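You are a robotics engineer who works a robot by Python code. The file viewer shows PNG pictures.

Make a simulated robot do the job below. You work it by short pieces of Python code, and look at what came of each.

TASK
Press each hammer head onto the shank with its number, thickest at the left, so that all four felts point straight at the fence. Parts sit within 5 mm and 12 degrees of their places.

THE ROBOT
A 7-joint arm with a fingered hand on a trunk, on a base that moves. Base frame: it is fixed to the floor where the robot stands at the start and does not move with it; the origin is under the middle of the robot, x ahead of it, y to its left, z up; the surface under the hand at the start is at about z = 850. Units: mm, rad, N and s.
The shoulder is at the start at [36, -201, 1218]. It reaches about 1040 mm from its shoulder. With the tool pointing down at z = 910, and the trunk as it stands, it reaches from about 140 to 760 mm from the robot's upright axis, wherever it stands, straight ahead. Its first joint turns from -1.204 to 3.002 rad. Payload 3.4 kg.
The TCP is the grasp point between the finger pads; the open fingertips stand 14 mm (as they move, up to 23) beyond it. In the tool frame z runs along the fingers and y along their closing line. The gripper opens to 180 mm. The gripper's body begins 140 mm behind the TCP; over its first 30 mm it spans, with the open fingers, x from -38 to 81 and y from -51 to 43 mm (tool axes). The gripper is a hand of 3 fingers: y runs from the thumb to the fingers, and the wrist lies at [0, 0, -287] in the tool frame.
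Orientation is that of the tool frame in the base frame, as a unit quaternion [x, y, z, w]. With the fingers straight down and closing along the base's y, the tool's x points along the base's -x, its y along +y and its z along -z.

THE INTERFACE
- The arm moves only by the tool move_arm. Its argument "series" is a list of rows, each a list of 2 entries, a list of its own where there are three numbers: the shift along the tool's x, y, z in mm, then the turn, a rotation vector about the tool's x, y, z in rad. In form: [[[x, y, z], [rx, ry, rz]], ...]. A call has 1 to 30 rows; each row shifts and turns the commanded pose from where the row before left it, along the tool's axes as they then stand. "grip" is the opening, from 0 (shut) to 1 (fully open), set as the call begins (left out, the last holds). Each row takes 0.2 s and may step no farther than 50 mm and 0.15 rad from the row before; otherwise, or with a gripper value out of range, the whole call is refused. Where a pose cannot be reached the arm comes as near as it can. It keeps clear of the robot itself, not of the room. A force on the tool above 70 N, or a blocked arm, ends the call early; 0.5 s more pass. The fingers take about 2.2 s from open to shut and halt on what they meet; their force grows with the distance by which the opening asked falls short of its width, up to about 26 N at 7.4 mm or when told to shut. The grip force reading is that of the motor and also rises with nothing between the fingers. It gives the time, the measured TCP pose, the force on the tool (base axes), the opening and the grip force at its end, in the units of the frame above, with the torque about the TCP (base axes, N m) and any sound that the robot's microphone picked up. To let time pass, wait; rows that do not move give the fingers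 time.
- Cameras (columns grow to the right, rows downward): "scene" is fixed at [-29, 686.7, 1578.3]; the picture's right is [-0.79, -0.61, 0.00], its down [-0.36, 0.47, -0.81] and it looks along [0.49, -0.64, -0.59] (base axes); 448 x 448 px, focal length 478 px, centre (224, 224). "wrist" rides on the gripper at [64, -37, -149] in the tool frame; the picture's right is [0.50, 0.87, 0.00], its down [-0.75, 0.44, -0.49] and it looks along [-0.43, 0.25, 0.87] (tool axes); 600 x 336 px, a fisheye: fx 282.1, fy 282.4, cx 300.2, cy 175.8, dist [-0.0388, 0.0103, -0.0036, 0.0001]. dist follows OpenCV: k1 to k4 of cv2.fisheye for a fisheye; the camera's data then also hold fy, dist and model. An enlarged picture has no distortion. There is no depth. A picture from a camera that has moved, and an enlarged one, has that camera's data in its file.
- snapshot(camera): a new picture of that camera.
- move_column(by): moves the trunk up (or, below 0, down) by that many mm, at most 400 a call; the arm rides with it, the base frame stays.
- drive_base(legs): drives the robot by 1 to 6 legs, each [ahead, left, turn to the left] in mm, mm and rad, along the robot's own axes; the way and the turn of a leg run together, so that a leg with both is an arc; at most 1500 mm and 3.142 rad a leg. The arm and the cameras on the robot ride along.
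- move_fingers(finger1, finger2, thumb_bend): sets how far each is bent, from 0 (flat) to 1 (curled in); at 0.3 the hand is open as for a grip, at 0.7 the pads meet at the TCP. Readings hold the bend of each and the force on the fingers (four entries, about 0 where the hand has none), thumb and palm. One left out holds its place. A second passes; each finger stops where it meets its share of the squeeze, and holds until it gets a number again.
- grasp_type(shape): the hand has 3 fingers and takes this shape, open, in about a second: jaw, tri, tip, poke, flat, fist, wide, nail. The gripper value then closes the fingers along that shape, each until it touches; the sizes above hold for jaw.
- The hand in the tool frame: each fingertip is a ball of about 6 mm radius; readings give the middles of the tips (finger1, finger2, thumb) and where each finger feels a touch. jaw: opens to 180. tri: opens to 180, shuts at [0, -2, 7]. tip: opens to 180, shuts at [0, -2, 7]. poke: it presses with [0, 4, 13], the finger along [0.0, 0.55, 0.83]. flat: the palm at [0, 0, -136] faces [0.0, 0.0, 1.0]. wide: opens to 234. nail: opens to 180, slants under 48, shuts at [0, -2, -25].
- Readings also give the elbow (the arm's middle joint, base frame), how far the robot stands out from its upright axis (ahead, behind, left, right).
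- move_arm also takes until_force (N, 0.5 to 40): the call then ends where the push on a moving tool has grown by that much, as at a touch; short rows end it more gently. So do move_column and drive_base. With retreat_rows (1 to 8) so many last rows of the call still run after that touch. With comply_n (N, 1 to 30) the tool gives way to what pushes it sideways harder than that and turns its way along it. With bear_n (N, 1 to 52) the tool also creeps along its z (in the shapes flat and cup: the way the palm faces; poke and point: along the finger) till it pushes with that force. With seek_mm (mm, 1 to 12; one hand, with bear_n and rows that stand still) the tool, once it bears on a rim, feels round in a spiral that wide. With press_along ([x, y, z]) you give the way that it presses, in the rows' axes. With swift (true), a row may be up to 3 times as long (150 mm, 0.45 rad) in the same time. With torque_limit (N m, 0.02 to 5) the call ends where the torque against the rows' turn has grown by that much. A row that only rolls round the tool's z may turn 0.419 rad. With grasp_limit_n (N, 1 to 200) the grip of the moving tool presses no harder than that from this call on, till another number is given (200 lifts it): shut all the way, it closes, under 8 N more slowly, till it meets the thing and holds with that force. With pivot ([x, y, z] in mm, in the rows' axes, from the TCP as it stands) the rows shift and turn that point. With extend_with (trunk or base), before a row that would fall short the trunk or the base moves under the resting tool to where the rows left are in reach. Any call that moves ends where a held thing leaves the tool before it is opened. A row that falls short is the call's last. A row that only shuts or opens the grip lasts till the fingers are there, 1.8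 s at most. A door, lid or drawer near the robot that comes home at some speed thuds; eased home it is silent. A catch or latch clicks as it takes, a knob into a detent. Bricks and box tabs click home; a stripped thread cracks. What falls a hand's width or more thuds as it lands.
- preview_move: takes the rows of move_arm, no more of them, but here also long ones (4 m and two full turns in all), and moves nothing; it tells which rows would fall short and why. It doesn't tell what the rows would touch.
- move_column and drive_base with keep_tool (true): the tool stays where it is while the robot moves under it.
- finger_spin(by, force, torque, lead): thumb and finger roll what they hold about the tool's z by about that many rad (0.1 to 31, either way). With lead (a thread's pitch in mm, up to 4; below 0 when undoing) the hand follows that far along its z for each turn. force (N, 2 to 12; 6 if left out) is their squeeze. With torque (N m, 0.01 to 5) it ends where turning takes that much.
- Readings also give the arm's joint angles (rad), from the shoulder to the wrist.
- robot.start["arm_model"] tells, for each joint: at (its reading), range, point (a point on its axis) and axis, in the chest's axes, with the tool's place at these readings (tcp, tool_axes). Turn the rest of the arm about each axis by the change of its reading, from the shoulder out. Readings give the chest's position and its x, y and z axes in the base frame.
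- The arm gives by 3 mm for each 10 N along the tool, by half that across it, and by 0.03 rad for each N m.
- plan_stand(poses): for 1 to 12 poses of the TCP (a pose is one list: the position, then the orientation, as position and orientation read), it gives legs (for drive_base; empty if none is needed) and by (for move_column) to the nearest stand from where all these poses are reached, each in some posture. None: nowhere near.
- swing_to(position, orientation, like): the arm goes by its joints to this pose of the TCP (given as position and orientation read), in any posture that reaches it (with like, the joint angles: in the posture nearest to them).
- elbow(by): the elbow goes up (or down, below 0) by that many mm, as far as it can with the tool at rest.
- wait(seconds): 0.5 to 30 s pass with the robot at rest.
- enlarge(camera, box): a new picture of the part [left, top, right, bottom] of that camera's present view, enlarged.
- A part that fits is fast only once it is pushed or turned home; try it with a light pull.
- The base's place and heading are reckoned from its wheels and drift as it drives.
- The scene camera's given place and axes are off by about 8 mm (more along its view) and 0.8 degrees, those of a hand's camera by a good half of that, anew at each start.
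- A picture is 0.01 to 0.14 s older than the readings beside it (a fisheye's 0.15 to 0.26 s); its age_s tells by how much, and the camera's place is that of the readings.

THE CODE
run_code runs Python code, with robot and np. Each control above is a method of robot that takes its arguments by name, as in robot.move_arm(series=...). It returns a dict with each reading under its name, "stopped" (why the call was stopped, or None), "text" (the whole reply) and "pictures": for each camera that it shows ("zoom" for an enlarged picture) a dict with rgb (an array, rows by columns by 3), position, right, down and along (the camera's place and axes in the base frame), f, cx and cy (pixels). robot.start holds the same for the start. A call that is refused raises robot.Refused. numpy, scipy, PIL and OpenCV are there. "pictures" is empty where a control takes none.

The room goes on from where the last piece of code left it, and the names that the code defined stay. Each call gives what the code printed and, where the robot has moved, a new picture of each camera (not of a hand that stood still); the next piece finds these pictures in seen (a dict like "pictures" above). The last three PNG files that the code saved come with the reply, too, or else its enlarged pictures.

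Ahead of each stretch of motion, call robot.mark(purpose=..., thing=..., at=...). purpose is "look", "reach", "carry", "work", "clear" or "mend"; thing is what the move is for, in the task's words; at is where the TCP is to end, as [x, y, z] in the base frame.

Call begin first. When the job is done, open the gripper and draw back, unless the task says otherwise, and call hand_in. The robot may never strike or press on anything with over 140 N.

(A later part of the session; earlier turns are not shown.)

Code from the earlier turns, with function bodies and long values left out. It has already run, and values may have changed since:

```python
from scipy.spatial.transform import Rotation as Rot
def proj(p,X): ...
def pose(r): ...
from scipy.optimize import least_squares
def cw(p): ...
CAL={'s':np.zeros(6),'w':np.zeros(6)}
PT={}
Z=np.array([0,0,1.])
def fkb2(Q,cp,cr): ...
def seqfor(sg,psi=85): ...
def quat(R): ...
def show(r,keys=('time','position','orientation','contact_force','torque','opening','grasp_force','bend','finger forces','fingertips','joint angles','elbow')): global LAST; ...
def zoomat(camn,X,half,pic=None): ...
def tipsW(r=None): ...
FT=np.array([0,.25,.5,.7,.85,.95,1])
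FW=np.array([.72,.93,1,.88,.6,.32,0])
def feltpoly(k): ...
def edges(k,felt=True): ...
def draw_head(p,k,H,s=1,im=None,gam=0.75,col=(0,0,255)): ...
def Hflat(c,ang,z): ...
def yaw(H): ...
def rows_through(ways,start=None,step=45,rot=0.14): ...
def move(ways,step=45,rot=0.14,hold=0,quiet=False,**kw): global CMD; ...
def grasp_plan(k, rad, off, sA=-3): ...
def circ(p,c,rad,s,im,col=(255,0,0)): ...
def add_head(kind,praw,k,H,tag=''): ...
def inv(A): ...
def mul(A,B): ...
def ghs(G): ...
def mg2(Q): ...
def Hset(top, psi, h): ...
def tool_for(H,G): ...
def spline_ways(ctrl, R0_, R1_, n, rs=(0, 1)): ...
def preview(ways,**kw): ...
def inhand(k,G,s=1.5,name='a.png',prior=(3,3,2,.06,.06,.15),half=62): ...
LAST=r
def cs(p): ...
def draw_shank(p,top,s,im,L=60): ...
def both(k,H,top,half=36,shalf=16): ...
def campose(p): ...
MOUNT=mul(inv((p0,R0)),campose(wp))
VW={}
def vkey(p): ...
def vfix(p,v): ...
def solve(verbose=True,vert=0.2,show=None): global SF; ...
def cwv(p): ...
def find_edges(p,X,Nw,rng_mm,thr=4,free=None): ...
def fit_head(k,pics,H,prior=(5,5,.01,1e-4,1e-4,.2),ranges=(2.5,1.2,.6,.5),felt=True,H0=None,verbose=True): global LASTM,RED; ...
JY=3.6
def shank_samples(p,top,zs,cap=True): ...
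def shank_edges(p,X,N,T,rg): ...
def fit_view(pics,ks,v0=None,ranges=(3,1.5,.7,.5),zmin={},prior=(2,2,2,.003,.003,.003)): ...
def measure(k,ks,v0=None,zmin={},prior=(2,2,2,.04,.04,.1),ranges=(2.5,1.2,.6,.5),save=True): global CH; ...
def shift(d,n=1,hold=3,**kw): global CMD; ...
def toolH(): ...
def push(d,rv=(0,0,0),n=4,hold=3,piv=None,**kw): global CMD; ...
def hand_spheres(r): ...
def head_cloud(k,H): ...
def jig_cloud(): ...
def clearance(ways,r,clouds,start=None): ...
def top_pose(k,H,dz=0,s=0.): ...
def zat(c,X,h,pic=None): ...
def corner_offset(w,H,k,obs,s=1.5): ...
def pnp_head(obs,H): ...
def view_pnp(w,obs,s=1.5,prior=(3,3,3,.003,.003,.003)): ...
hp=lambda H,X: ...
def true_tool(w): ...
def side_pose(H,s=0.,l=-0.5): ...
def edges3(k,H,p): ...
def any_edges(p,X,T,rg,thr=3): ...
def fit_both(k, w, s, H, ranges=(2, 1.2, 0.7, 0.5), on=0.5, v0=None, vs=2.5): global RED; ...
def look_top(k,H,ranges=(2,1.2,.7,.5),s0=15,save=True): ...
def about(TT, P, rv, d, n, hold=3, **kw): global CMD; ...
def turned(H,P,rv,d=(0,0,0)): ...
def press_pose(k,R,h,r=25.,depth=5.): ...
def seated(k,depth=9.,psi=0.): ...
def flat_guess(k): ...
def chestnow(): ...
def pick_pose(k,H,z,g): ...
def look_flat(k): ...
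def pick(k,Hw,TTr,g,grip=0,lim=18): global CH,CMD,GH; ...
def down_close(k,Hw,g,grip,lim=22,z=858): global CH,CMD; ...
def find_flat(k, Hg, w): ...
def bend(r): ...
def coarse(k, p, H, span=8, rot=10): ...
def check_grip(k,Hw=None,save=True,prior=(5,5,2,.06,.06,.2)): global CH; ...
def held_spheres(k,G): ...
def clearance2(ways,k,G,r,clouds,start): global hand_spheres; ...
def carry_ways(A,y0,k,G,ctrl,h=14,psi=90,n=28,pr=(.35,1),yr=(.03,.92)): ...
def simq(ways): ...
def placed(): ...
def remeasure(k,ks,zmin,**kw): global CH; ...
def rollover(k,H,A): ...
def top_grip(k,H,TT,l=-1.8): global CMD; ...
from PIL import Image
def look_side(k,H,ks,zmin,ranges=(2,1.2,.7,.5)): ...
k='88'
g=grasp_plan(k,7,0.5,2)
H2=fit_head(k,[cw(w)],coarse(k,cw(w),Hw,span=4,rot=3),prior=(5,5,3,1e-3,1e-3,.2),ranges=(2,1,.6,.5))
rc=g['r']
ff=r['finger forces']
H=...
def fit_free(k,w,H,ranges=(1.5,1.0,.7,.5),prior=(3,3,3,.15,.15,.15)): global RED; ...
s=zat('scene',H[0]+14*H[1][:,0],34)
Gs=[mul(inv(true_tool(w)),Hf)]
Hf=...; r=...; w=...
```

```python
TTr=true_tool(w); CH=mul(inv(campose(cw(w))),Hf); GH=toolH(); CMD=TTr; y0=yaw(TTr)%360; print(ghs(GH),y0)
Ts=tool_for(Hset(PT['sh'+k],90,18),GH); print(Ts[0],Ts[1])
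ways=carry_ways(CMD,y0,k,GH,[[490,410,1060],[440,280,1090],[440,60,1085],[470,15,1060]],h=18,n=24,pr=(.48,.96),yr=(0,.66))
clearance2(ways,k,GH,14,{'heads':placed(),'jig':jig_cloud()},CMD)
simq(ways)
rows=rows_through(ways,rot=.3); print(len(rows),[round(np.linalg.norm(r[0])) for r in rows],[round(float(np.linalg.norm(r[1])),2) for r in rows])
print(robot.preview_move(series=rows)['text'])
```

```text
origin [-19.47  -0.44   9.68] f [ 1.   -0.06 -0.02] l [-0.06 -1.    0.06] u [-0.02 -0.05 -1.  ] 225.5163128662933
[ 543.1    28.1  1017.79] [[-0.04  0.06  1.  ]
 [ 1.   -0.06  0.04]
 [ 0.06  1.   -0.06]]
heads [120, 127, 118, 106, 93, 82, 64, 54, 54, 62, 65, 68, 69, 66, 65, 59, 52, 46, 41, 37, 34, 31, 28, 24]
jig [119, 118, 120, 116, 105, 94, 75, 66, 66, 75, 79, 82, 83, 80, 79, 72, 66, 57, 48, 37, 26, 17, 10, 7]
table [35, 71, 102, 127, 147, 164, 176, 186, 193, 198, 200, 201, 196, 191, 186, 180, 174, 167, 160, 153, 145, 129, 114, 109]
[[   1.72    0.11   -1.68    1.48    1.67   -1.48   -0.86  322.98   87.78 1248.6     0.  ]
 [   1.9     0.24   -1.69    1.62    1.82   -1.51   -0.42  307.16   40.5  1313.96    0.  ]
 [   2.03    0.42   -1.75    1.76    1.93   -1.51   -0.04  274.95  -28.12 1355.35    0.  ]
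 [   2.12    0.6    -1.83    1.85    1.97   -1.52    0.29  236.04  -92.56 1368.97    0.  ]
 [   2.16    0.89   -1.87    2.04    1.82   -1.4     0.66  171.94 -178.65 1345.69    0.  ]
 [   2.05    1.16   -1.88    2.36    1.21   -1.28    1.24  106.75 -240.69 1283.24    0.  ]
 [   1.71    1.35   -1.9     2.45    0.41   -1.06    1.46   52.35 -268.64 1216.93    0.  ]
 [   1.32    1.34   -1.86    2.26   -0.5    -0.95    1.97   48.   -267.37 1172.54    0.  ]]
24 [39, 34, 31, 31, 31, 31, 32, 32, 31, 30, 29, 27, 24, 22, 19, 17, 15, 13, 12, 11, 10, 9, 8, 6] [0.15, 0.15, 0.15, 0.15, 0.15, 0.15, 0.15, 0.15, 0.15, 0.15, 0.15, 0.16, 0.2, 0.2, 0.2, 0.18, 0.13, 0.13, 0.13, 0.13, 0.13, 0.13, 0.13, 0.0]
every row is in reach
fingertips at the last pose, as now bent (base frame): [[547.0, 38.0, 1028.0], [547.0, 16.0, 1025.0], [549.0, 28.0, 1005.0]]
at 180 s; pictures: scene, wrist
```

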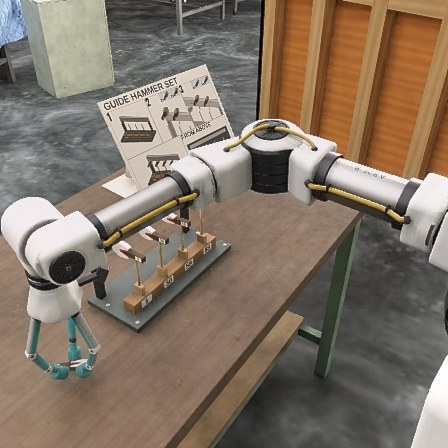

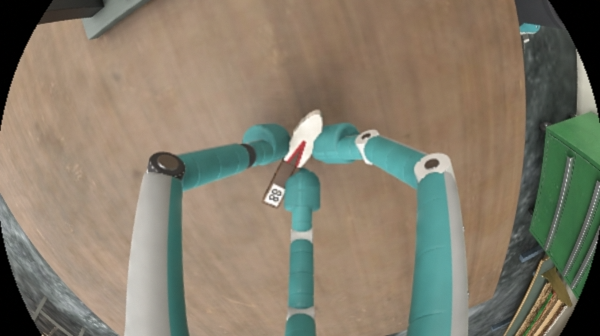

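```python
robot.mark(purpose='carry',thing='hammer head 88',at=[float(x) for x in Ts[0]-Z*22])
r=move(ways,rot=.3,hold=3,swift=True)
H,TTr=check_grip(k,save=False)
Hb=measure(k,[k,'59','30'],zmin={'30':25,'59':25})
```

```text
stopped: None | time: 185.6 ; position: [541.4, 27.3, 1017.4] ; orientation: [0.517, 0.51, 0.51, 0.462] ; contact_force: [0.2, 0.0, 0.4] ; torque: [0.01, 0.01, 0.0] ; opening: 9.5 ; grasp_force: 13.9 ; bend: [0.67, 0.67, 0.68] ; finger forces: [7.5, 6.2, 0.0, 0.0, 13.8, 0.0] ; fingertips: [[11.8, 8.5, 4.7], [-11.0, 8.7, 4.5], [0.0, -14.2, 8.5]] ; joint angles: [1.372, 1.265, -2.004, 2.159, -0.737, -1.04, 2.173] ; elbow: [74.0, -260.1, 1161.0]
  extra {'mean force': [0.44, 0.32, 0.08], 'touch': [[12.5, 5.2, 10.6], [-11.9, 3.8, 6.0], [0.6, -9.3, 7.6]], "joints allow a turn about the tool's z of": [0.873, -5.236]}
fit 88 n [109] rms 0.061 dx [-0.31 -0.68 -1.31] [1.56 0.26 0.75] sd [0.69 0.29 1.12 2.03 0.94 0.2 ]
origin [-20.06  -0.48  11.  ] f [ 1.   -0.05 -0.01] l [-0.05 -1.    0.03] u [-0.02 -0.03 -1.  ]
tips in head [array([ 31.42, -10.86,   5.52]), array([ 8.65, -9.83,  6.1 ]), array([20.81, 12.54,  2.53])]
view [-0.53  0.59  0.  ] [ 0.01  0.   -0.  ] [('88', 8, 0), ('59', 23, 0)] rms 0.043 sd [0.45 0.47 2.  ]
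fit 88 n [112] rms 0.062 dx [-0.2  -0.01 -0.31] [ 0.28  0.31 -0.06] sd [0.62 0.26 1.   1.67 0.87 0.2 ]
fit 88 n [109, 33] rms 0.082 dx [0.8  0.43 1.16] [ 2.44  0.49 -0.12] sd [0.1  0.1  0.1  1.23 0.19 0.11]
mouth-top [ 0.07 -1.1  17.56] axis [-0.03  0.   -1.  ] yaw 89.6
mouth-top [-1.69 -0.2  17.17] axis [-0.07  0.   -1.  ] yaw 89.4
at 186 s; pictures: scene, wrist, a.png, b.png
```

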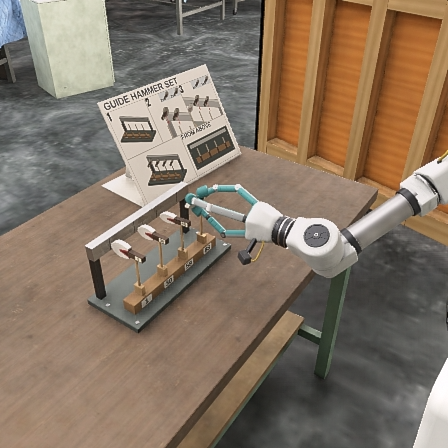

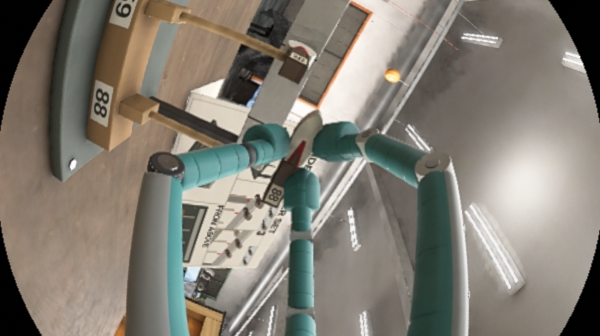

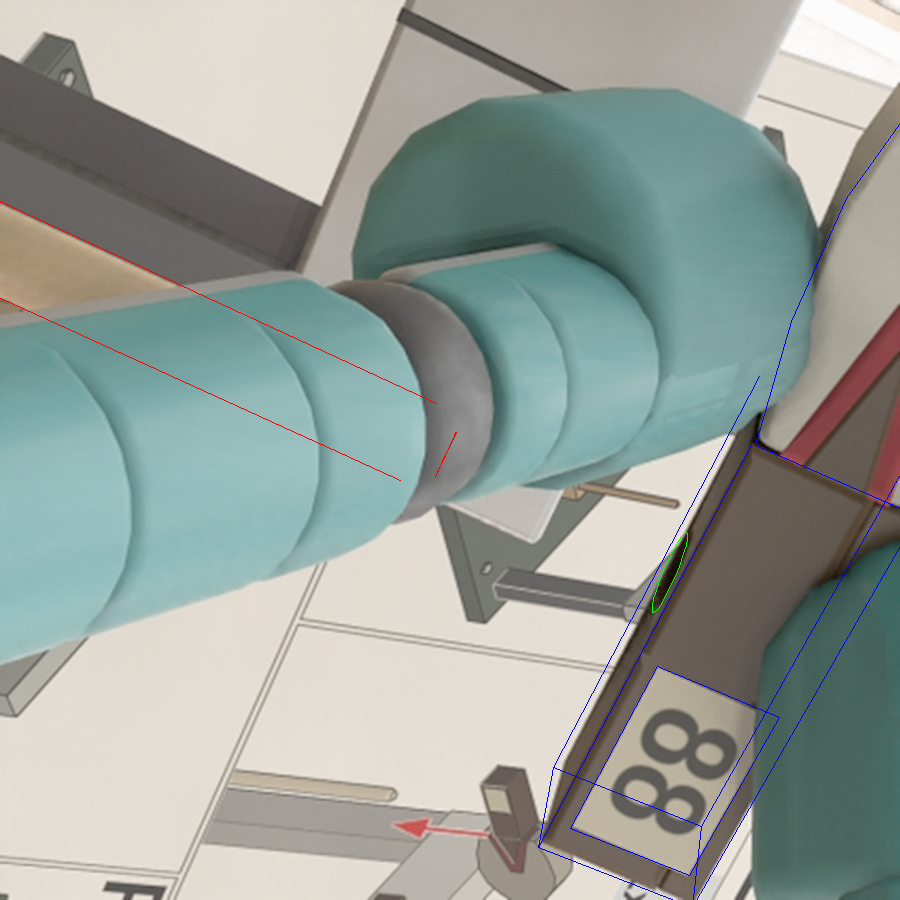

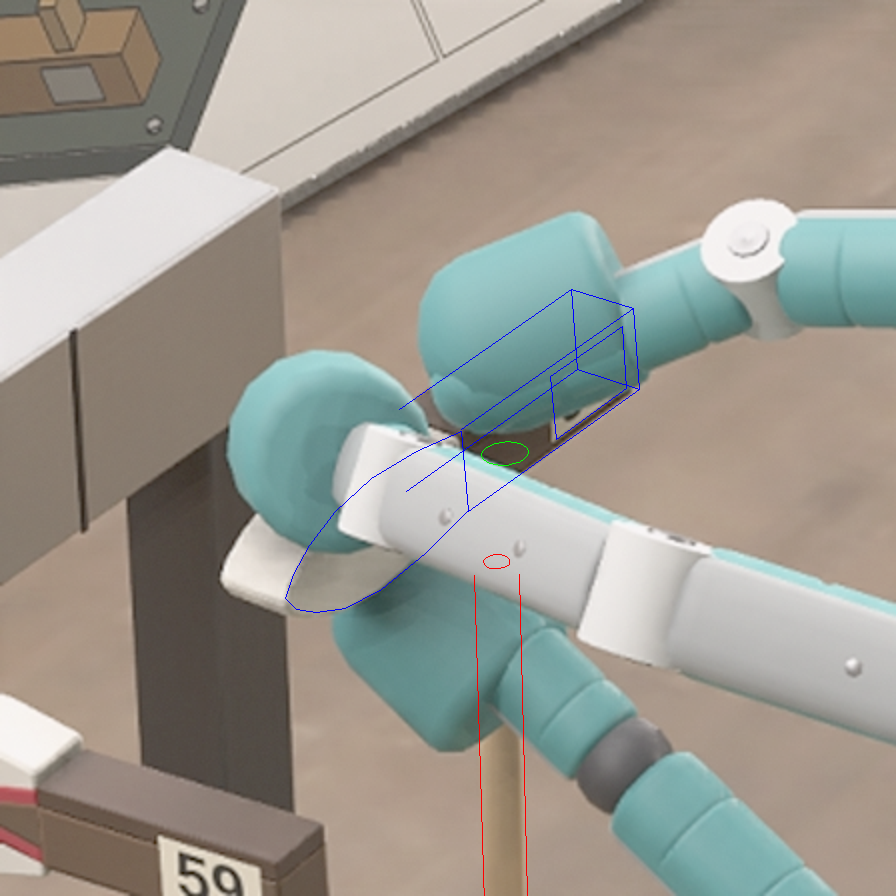

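```python
def look_held(k,G,ks,zmin,on=50.):
    pic=robot.snapshot(camera='wrist')['pictures']['wrist']; top=PT['sh'+k]
    pics=[zat('wrist',top+Z*2,45,pic)]+[zat('wrist',PT['sh'+j]-Z*15,36,pic) for j in ks if j!=k]+[zat('wrist',top-Z*50,45,pic)]
    fit_view(pics,ks,None,zmin=zmin); TT=true_tool(pics[0]); H=mul(TT,G)
    w=zat('wrist',H[0]+14*H[1][:,0],56,pic); s=zat('scene',H[0]+12*H[1][:,0],26)
    T0=mul(campose(cw(w)),inv(mul(MOUNT,(CAL['w'][:3],Rot.from_rotvec(CAL['w'][3:]).as_matrix()))))
    G=mul(inv(T0),fit_free(k,w,mul(T0,G),prior=(2,2,1.5,.1,.1,.1))); H=mul(TT,G); print(ghs(G))
    print('wrist only: mouth-top',H[0]+6*H[1][:,1]-top,'axis',H[1][:,1].round(3),'yaw',round(yaw(H)-JY,1))
    print('tips in head',[G[1].T@(np.array(t)-G[0]) for t in LAST['fingertips']])
    draw_shank(cwv(pics[0]),top,1.5,draw_head(cwv(pics[0]),k,H,1.5,gam=.6)).save('a.png'); draw_shank(cs(s),top,2,draw_head(cs(s),k,H,2,gam=.6)).save('b.png')
    return H,G,TT
Hb,G,TT=look_held(k,Gs[-1],[k,'59','30'],{'30':25,'59':25})
```

```text
view [-0.5   0.59  0.  ] [-0.  0. -0.] [('88', 9, 0), ('59', 23, 0), ('88', 46, 0)] rms 0.039 sd [0.37 0.46 2.  ]
n [45, 83] cost 3.3 dx [-0.12  0.28 -0.5 ] [ 1.77 -0.18 -0.21] sd [0.52 0.16 0.85 1.32 0.83 0.18]
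origin [-19.6   -0.69  10.19] f [ 1.   -0.06 -0.02] l [-0.06 -1.    0.02] u [-0.02 -0.02 -1.  ]
wrist only: mouth-top [-1.05 -0.49 17.43] axis [-0.03 -0.   -1.  ] yaw 90.3
tips in head [array([ 30.96, -11.02,   4.52]), array([ 8.19, -9.98,  5.27]), array([20.35, 12.38,  1.53])]
at 186 s; pictures: a.png, b.png
```

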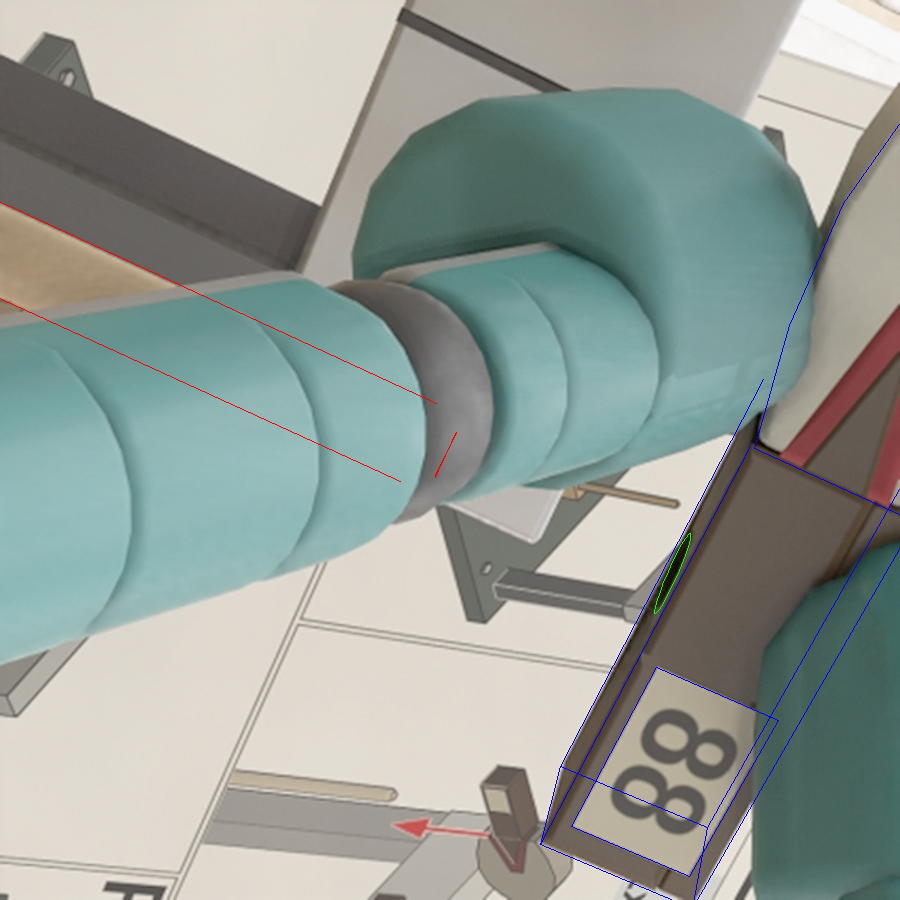

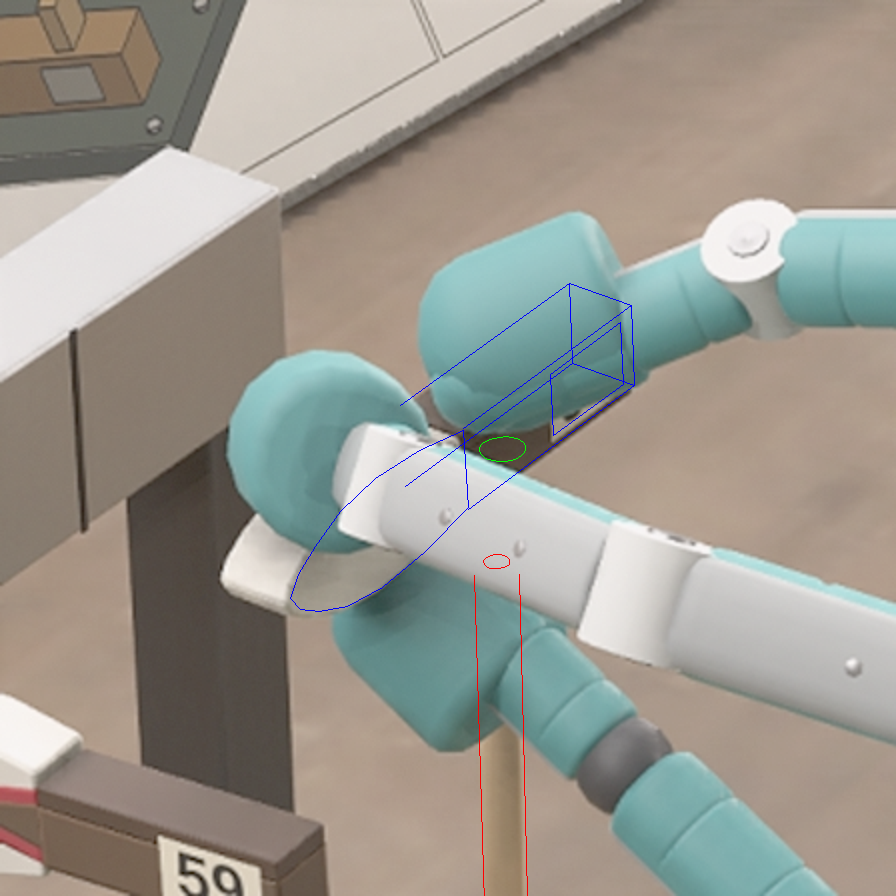

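```python
CMD=pose(LAST); r=shift([1.1,0.4,-13.8],2)
Hb,G,TT=look_held(k,G,[k,'59','30'],{'30':25,'59':25})
w=zat('wrist',Hb[0]+12*Hb[1][:,0],62); s=zat('scene',Hb[0]+12*Hb[1][:,0],26)
v0=VW[vkey(w)][:3].copy()
Hc=fit_both(k,w,s,Hb,(1.2,.7,.5),on=50,v0=v0,vs=1.0); VW[vkey(w)]=np.r_[v0,0,0,0]
```

```text
stopped: None | time: 186.7 ; position: [542.7, 26.6, 1003.9] ; contact_force: [0.5, -0.5, 0.6] ; torque: [0.0, 0.0, 0.0] ; opening: 9.5 ; grasp_force: 13.8 ; finger forces: [7.6, 6.1, 0.0, 0.0, 13.8, 0.0] ; fingertips: [[11.8, 8.5, 4.7], [-11.0, 8.7, 4.5], [0.0, -14.2, 8.5]]
  extra {'mean force': [0.0, 0.12, -0.15], 'touch': [[13.3, 5.4, 10.4], [-12.2, 4.2, 4.7], [1.2, -9.2, 8.1]], "joints allow a turn about the tool's z of": [0.873, -5.411]}
view [-0.84  0.65  0.38] [-0.04  0.01 -0.01] [('88', 14, 5), ('59', 19, 0), ('88', 26, 0)] rms 0.046 sd [0.38 0.46 0.55]
n [56, 83] cost 3.6 dx [-0.14 -0.01 -0.27] [ 0.44  0.31 -0.04] sd [0.51 0.17 0.82 1.32 0.85 0.19]
origin [-19.73  -0.67  10.46] f [ 1.   -0.05 -0.02] l [-0.05 -1.    0.02] u [-0.02 -0.02 -1.  ]
wrist only: mouth-top [0.46 0.24 3.67] axis [-0.04 -0.   -1.  ] yaw 89.9
tips in head [array([ 31.08, -10.96,   5.04]), array([ 8.31, -9.92,  5.66]), array([20.47, 12.41,  1.81])]
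n [(0, 46), (0, 83), (1, 49), (1, 11)] mouth-top [ 0.95 -0.37  2.96] axis [-0.05 -0.   -1.  ] yaw 89.5 view [-0.39  0.11 -0.31] sd [0.58 0.66 0.58 0.12 1.11 0.24 0.62 0.6  0.61]
at 187 s; pictures: scene, wrist, a.png, b.png
```

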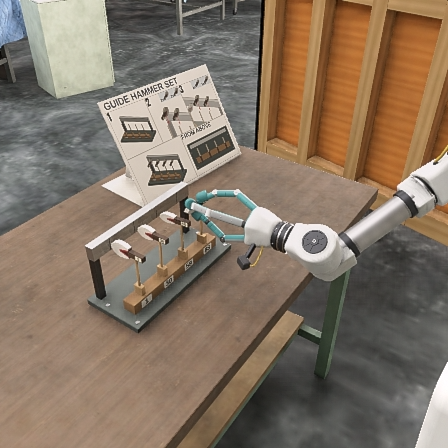

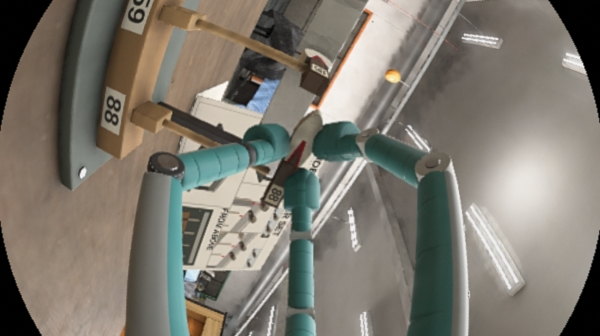

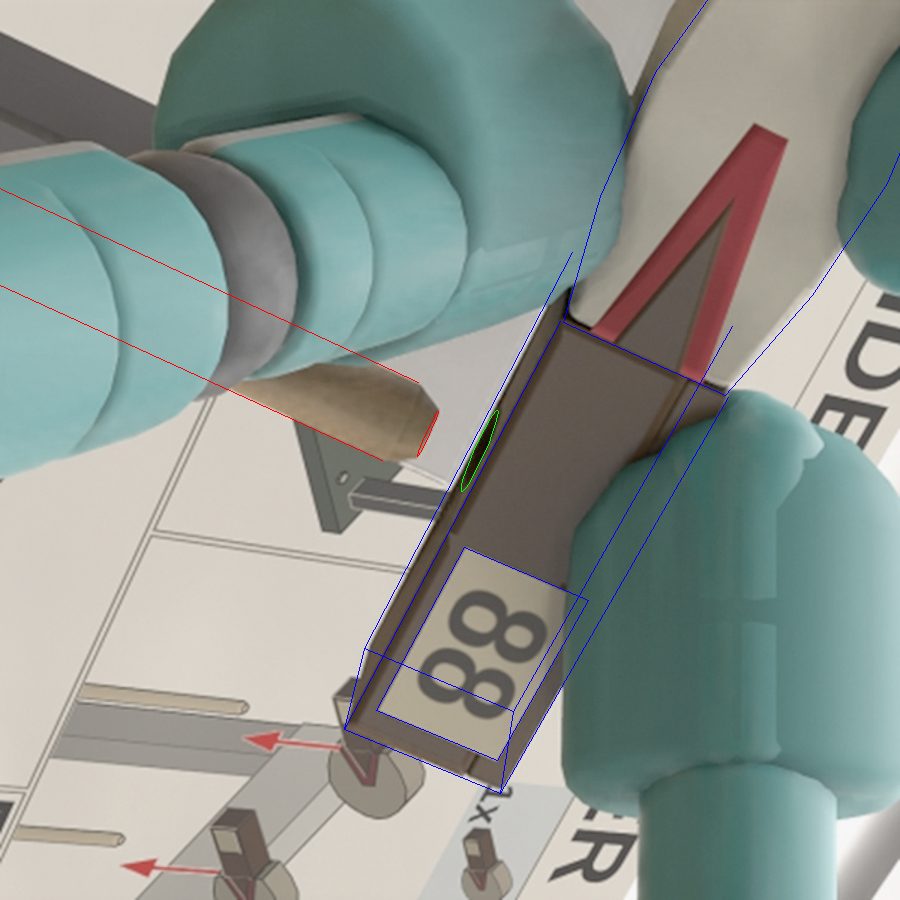

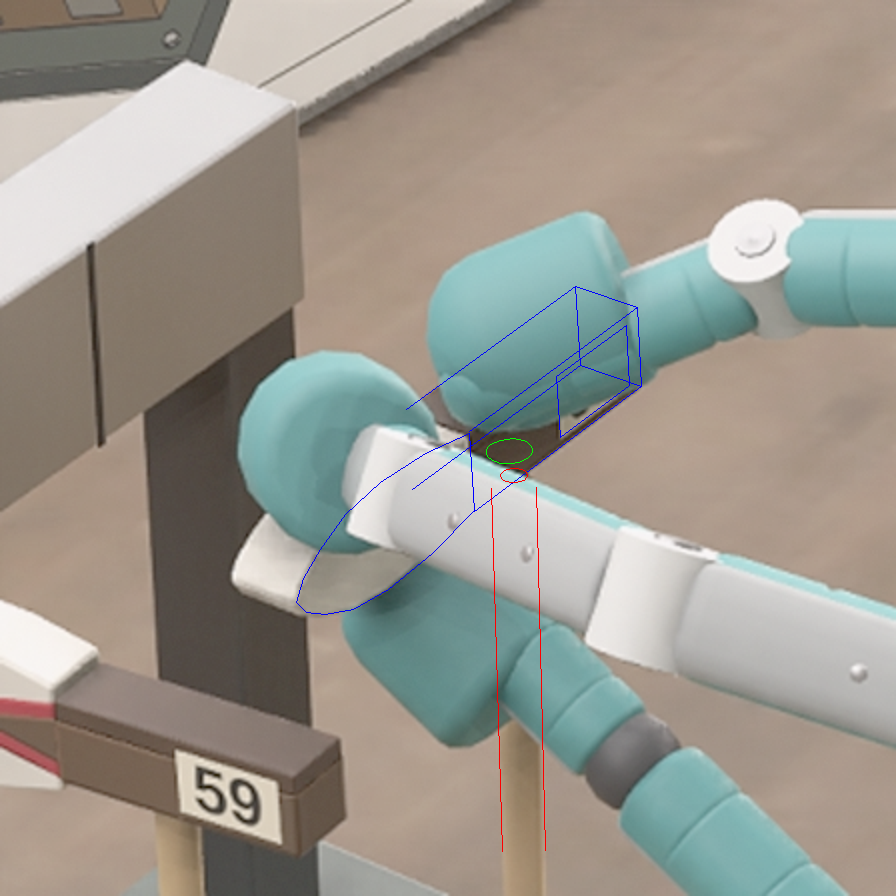

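```python
r=shift([-0.5,-0.1,-2.4],2,hold=0)
r=shift([0,0,-7.2],6,hold=2,until_force=4.0)
Hb,TT=look_side(k,seated(k,3.0,90),[k,'59','30'],{'30':25,'59':25,k:14},ranges=(3,2,1.2,.7,.5))
```

```text
stopped: None | time: 187.6 ; position: [543.3, 26.4, 1002.5] ; contact_force: [-0.3, -0.1, 0.7] ; torque: [0.0, 0.02, 0.01] ; opening: 9.2 ; grasp_force: 14.1 ; finger forces: [7.6, 6.3, 0.0, 0.1, 13.7, 0.0] ; fingertips: [[11.8, 8.5, 4.7], [-11.0, 8.7, 4.5], [0.0, -14.2, 8.5]]
  extra {'touch': [[12.8, 4.7, 11.0], [-12.2, 3.4, 5.3], [1.4, -9.2, 7.9]], "joints allow a turn about the tool's z of": [0.873, -5.411]}
stopped: None | time: 189.4 ; position: [542.3, 27.6, 996.3] ; contact_force: [0.0, -1.0, 4.1] ; torque: [-0.04, -0.04, 0.0] ; opening: 9.3 ; grasp_force: 14.2 ; finger forces: [7.3, 8.5, 0.0, 0.0, 12.9, 0.0] ; fingertips: [[13.7, 7.3, 5.2], [-10.1, 9.4, 5.5], [0.3, -12.3, 8.1]]
  extra {'mean force': [0.16, -0.62, 3.2], 'touch': [[13.7, 4.1, 10.0], [-11.1, 6.4, 7.6], [1.3, -9.1, 7.7]], "joints allow a turn about the tool's z of": [0.873, -5.411]}
view [-0.69  0.77  0.  ] [ 0. -0. -0.] [('88', 4, 0), ('59', 19, 0)] rms 0.048 sd [0.54 0.46 2.  ]
n [(0, 45), (0, 72), (1, 53), (1, 1)] mouth-top [-0.   -0.18 -2.44] axis [-0.03 -0.1  -0.99] yaw 90.2 view [-0.71  0.79 -0.74] sd [0.35 0.38 0.38 0.14 1.06 0.3  0.64 0.44 0.4 ]
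tool [542.56  28.18 995.12] tips in head [array([ 31.67, -10.48,   4.27]), array([ 7.82, -9.06,  4.41]), array([21.25, 10.94,  2.04])]
at 189 s; pictures: scene, wrist, a.png, b.png
```

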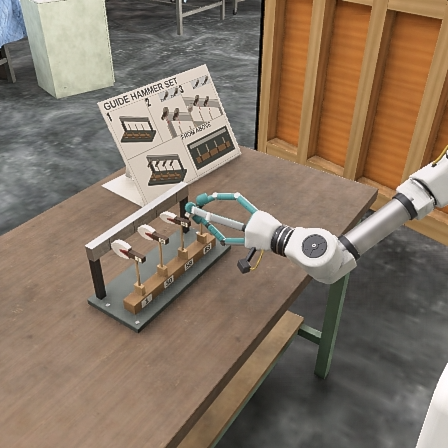

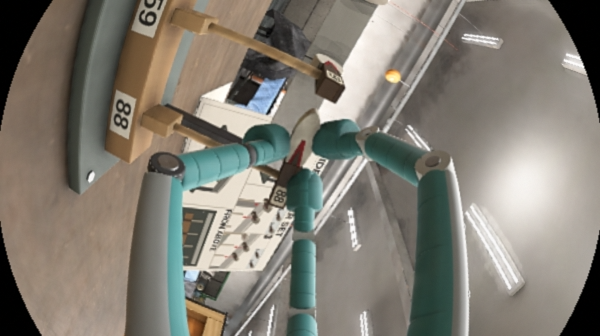

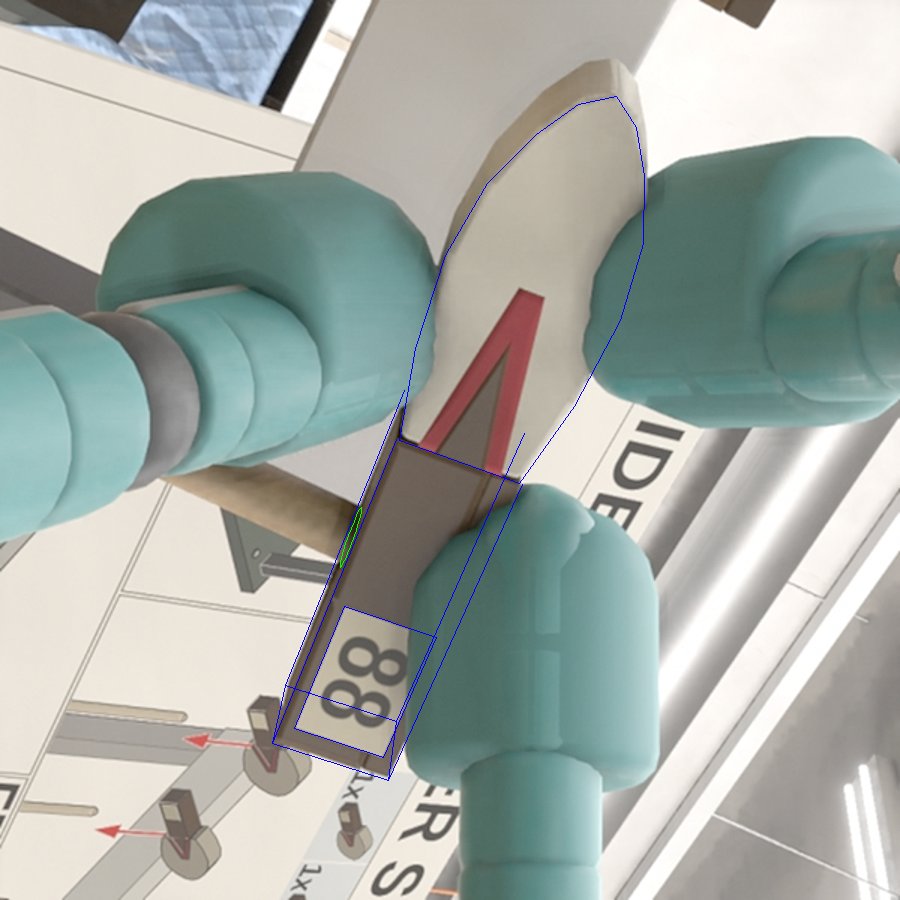

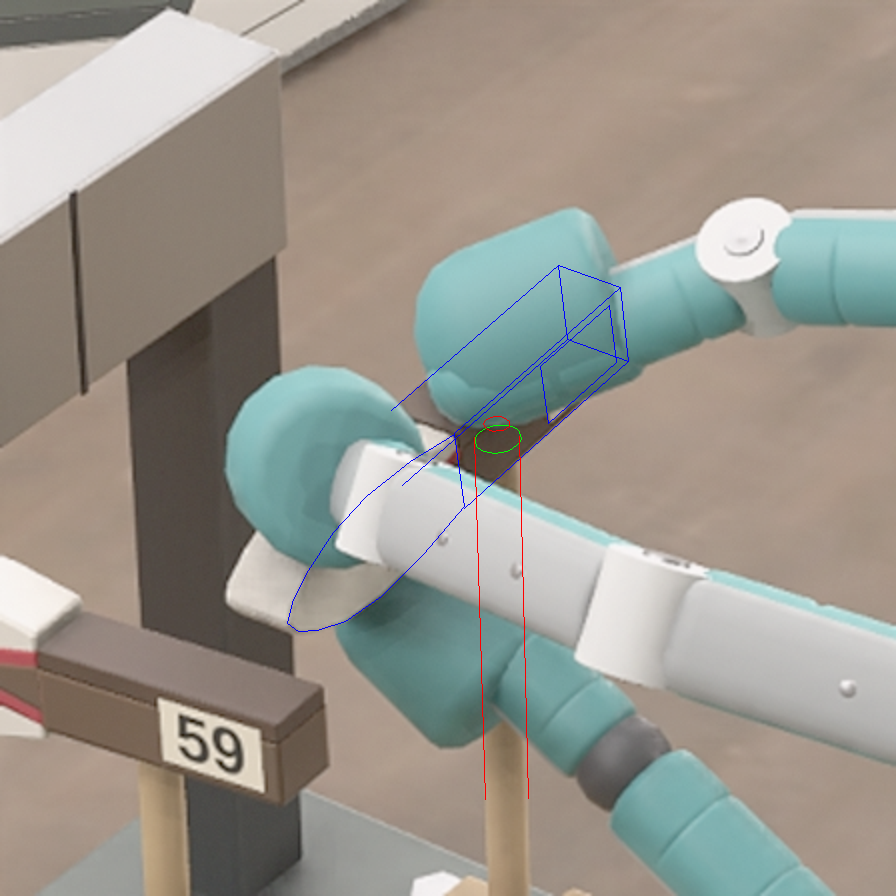

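```python
def setCH(H,TT):
    global CH
    CH=mul(inv(mul(TT,mul(MOUNT,(CAL['w'][:3],Rot.from_rotvec(CAL['w'][3:]).as_matrix())))),H)
setCH(Hb,TT); print(ghs(toolH()))
robot.mark(purpose='work',thing='hammer head 88',at=[542,27,995])
r=push([-0.6,-0.6,-5.0],[0.18,0,0],n=4,hold=2,until_force=5)
Hb,TT=look_side(k,seated(k,3.8,90),[k,'59','30'],{'30':25,'59':25,k:14},ranges=(3,2,1.2,.7,.5))
```

```text
origin [-19.07   1.68  10.25] f [ 0.99 -0.15 -0.02] l [-0.15 -0.99  0.02] u [-0.02 -0.02 -1.  ]
stopped: stopped in row 5: the force on the tool changed by as much as was asked; the commanded pose now lies on the row's line, as far along as the tool got | time: 191.0 ; position: [541.9, 26.1, 997.3] ; contact_force: [-0.6, -1.1, 1.8] ; torque: [-0.05, -0.01, -0.03] ; grasp_force: 5.4 ; finger forces: [2.2, 4.1, 0.0, 0.1, 4.0, 0.0] ; fingertips: [[13.8, 7.3, 5.7], [-10.6, 9.3, 6.0], [-0.1, -14.6, 7.5]]
  extra {'touch': [[12.8, 3.1, 8.1], [-12.1, 5.8, 8.0], [0.8, -10.5, 7.9]], "joints allow a turn about the tool's z of": [0.698, -5.585], 'stopped in row 5': "the force on the tool changed by as much as was asked; the commanded pose now lies on the row's line, as far along as the tool got"}
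view [-1.18  1.61  0.  ] [ 0.01 -0.    0.01] [('88', 10, 0), ('59', 19, 0)] rms 0.047 sd [0.44 0.46 2.  ]
n [(0, 47), (0, 52), (1, 18), (1, 21)] mouth-top [-0.28 -0.08 -3.92] axis [-0.03  0.09 -1.  ] yaw 93.3 view [ 0.57  0.72 -0.04] sd [0.3  0.33 0.31 0.21 1.28 0.38 0.62 0.43 0.33]
tool [543.95  27.17 996.42] tips in head [array([32.36, -9.31,  0.38]), array([ 7.93, -8.78,  1.85]), array([20.71, 13.93, -0.2 ])]
at 191 s; pictures: scene, wrist, a.png, b.png
```

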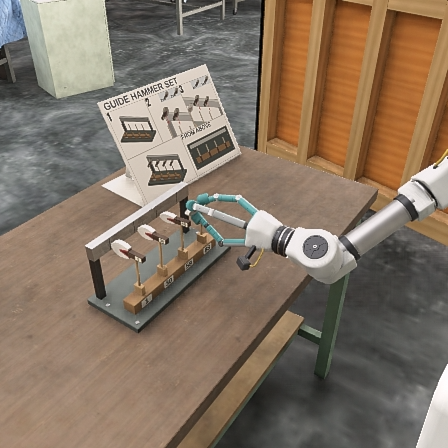

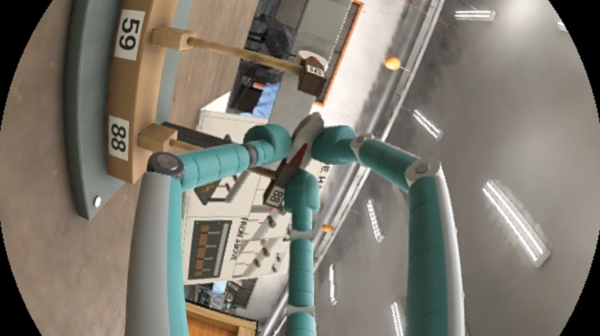

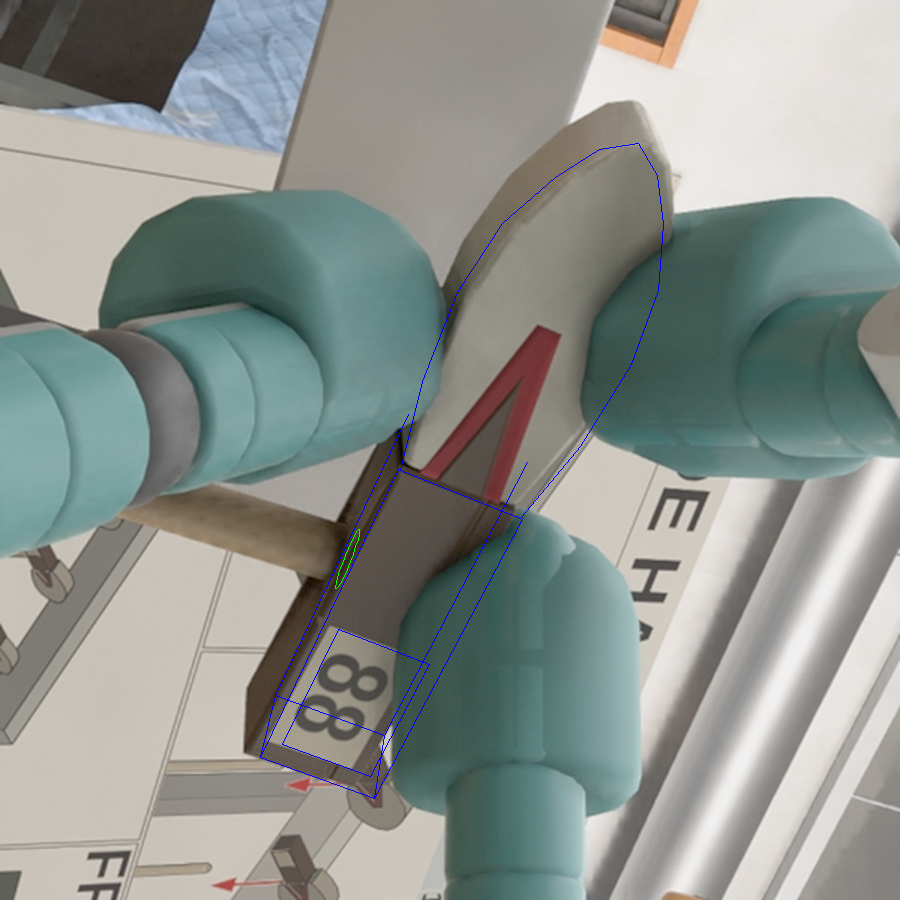

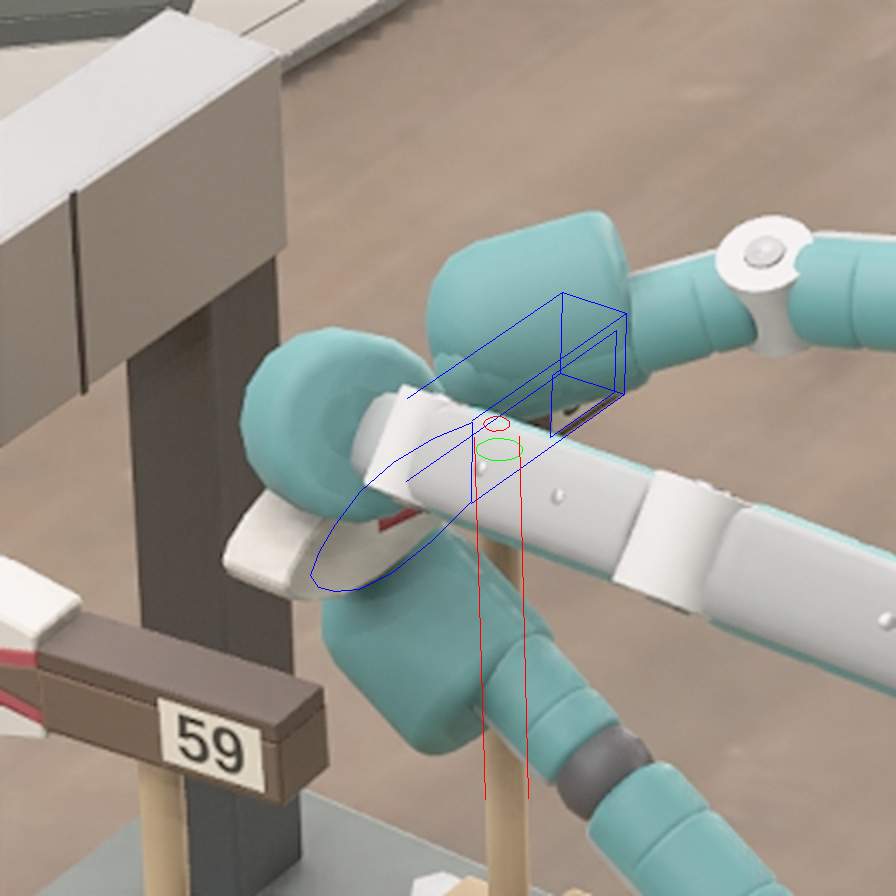

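```python
def multi_side(k,ks,zmin,starts):
    H=seated(k,3.5,90)
    w=zat('wrist',H[0]+12*H[1][:,0],62); s=zat('scene',H[0]+12*H[1][:,0],26)
    pic=robot.snapshot(camera='wrist')['pictures']['wrist']
    pics=[zat('wrist',PT['sh'+k]+Z*2,45,pic)]+[zat('wrist',PT['sh'+j]-Z*15,36,pic) for j in ks if j!=k]
    fit_view(pics,ks,None,zmin=zmin); v0=VW[vkey(w)][:3].copy(); out=[]
    for dep,psi,roll,up in starts:
        H0=turned(seated(k,dep,psi),PT['sh'+k]-Z*2,np.array([up,roll,0])); print((dep,psi,roll,up),end=' ')
        Hf=fit_both(k,w,s,H0,(2,1.2,.7,.5),v0=v0,vs=1.2); out.append((Hf,VW[vkey(w)].copy()))
    return out,w,s
out,w,s=multi_side(k,[k,'59','30'],{'30':25,'59':25,k:14},[(3,88,.25,.05),(3,90,.35,.08),(2.5,86,.3,.03),(3.5,88,.2,.08)])
Hb,VW[vkey(w)]=out[0]; TT=true_tool(w)
tw=np.array(LAST['fingertips'])@TT[1].T+TT[0]; print('tool',TT[0],'tips in head',[Hb[1].T@(t-Hb[0]) for t in tw])
draw_head(cwv(w),k,Hb,1.5,gam=.6).save('a.png'); draw_shank(cs(s),PT['sh'+k],2,draw_head(cs(s),k,Hb,2,gam=.6)).save('b.png')
```

```text
view [-1.19  1.61  0.  ] [ 0.01 -0.    0.01] [('88', 10, 0), ('59', 19, 0)] rms 0.047 sd [0.44 0.46 2.  ]
(3, 88, 0.25, 0.05) n [(0, 39), (0, 48), (1, 22), (1, 14)] mouth-top [-0.67 -0.21 -4.15] axis [-0.26  0.1  -0.96] yaw 89.4 view [0.35 0.95 0.67] sd [0.32 0.37 0.35 0.23 1.73 0.53 0.82 0.52 0.34]
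(3, 90, 0.35, 0.08) n [(0, 46), (0, 45), (1, 27), (1, 11)] mouth-top [-0.27 -0.06 -3.84] axis [-0.3   0.13 -0.94] yaw 87.2 view [0.17 1.35 1.48] sd [0.33 0.37 0.34 0.26 1.69 0.47 0.83 0.51 0.33]
(2.5, 86, 0.3, 0.03) n [(0, 17), (0, 25), (1, 28)] mouth-top [-0.23  0.02 -3.23] axis [-0.31  0.08 -0.95] yaw 82.5 view [0.2 0.6 0. ] sd [0.37 0.42 0.43 0.33 2.58 0.63 0.91 0.62 0.39]
(3.5, 88, 0.2, 0.08) n [(0, 54), (0, 53), (1, 21), (1, 14)] mouth-top [-0.25 -0.31 -3.7 ] axis [-0.11  0.11 -0.99] yaw 91.1 view [-0.51  1.12  0.76] sd [0.29 0.33 0.32 0.29 1.04 0.42 0.66 0.45 0.35]
tool [543.72  27.41 997.13] tips in head [array([33.02, -8.54,  5.95]), array([ 8.54, -8.55,  5.82]), array([20.96, 13.49, -0.79])]
at 191 s; pictures: a.png, b.png
```

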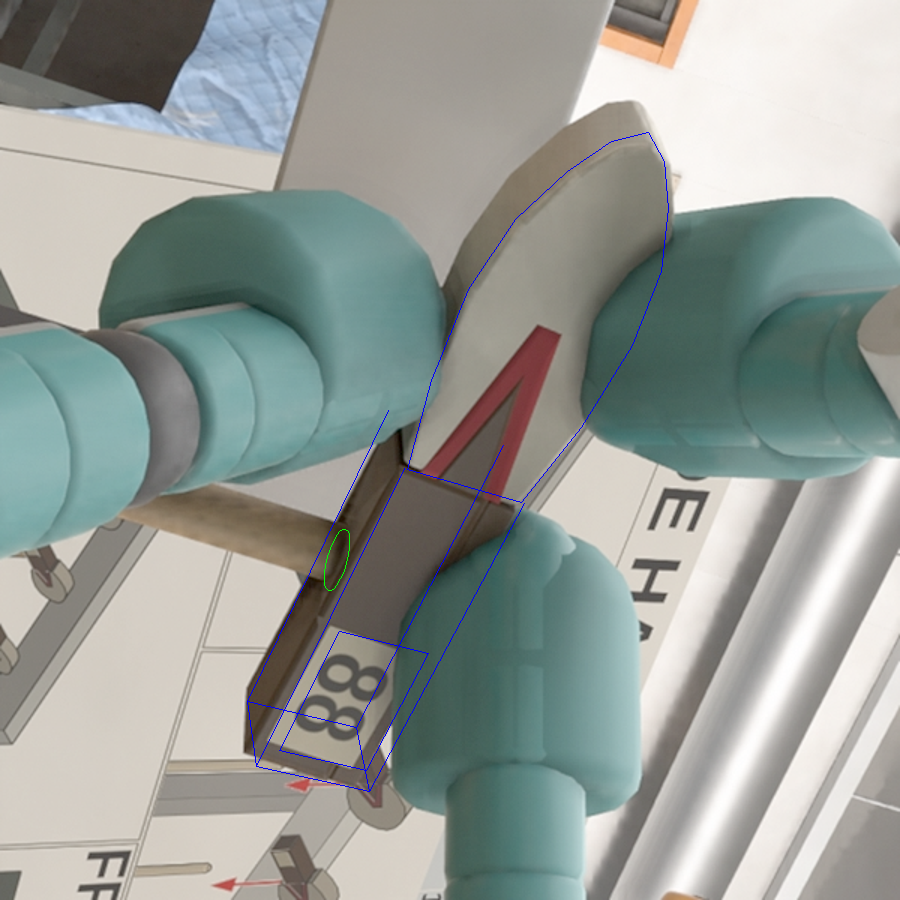

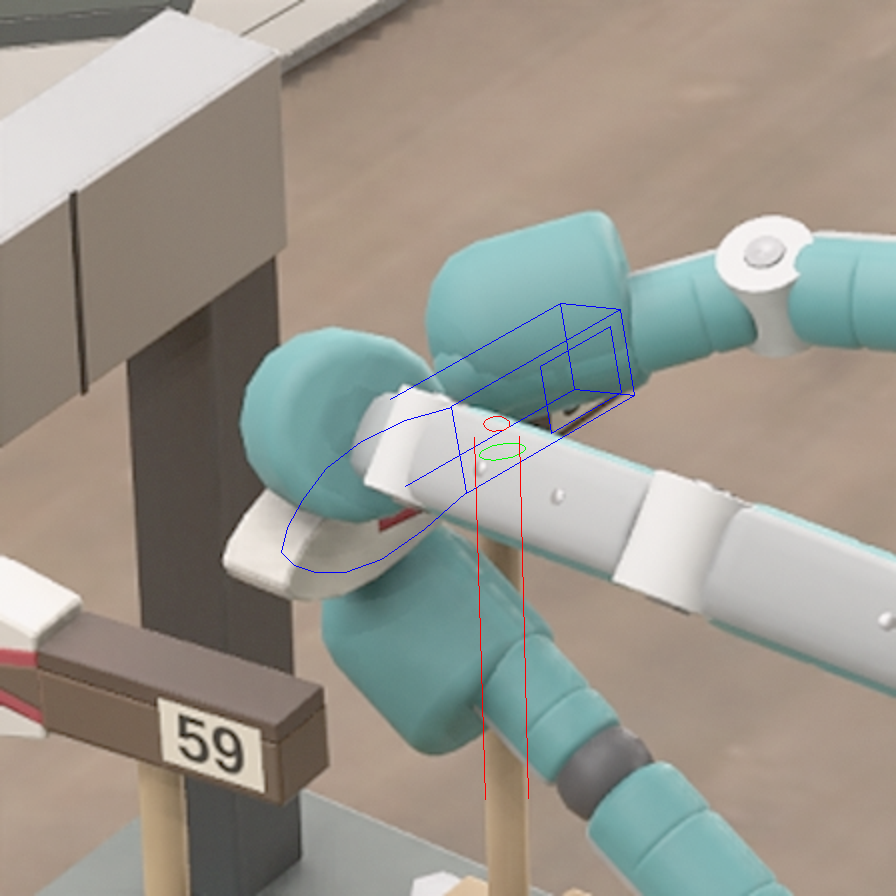

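```python
def plain(p,sc,gam=.6):
    a=(255*(p['rgb']/255.)**gam).astype(np.uint8); return Image.fromarray(a).resize((int(a.shape[1]*sc),int(a.shape[0]*sc)),Image.BICUBIC)
wT=zat('wrist',Hb[0]-4*Hb[1][:,0],36); print(wT['rgb'].shape); plain(wT,1.6).save('a.png')
plain(w,1.5).save('b.png'); plain(s,2,.8).save('c.png'); print(w['rgb'].shape,s['rgb'].shape, w.get('age_s'), s.get('age_s'))
print(FT,FW)
```

```text
(600, 600, 3)
(600, 600, 3) (448, 448, 3) 0.223 0.034
[0.   0.25 0.5  0.7  0.85 0.95 1.  ] [0.72 0.93 1.   0.88 0.6  0.32 0.  ]
at 191 s; pictures: a.png, b.png, c.png
```

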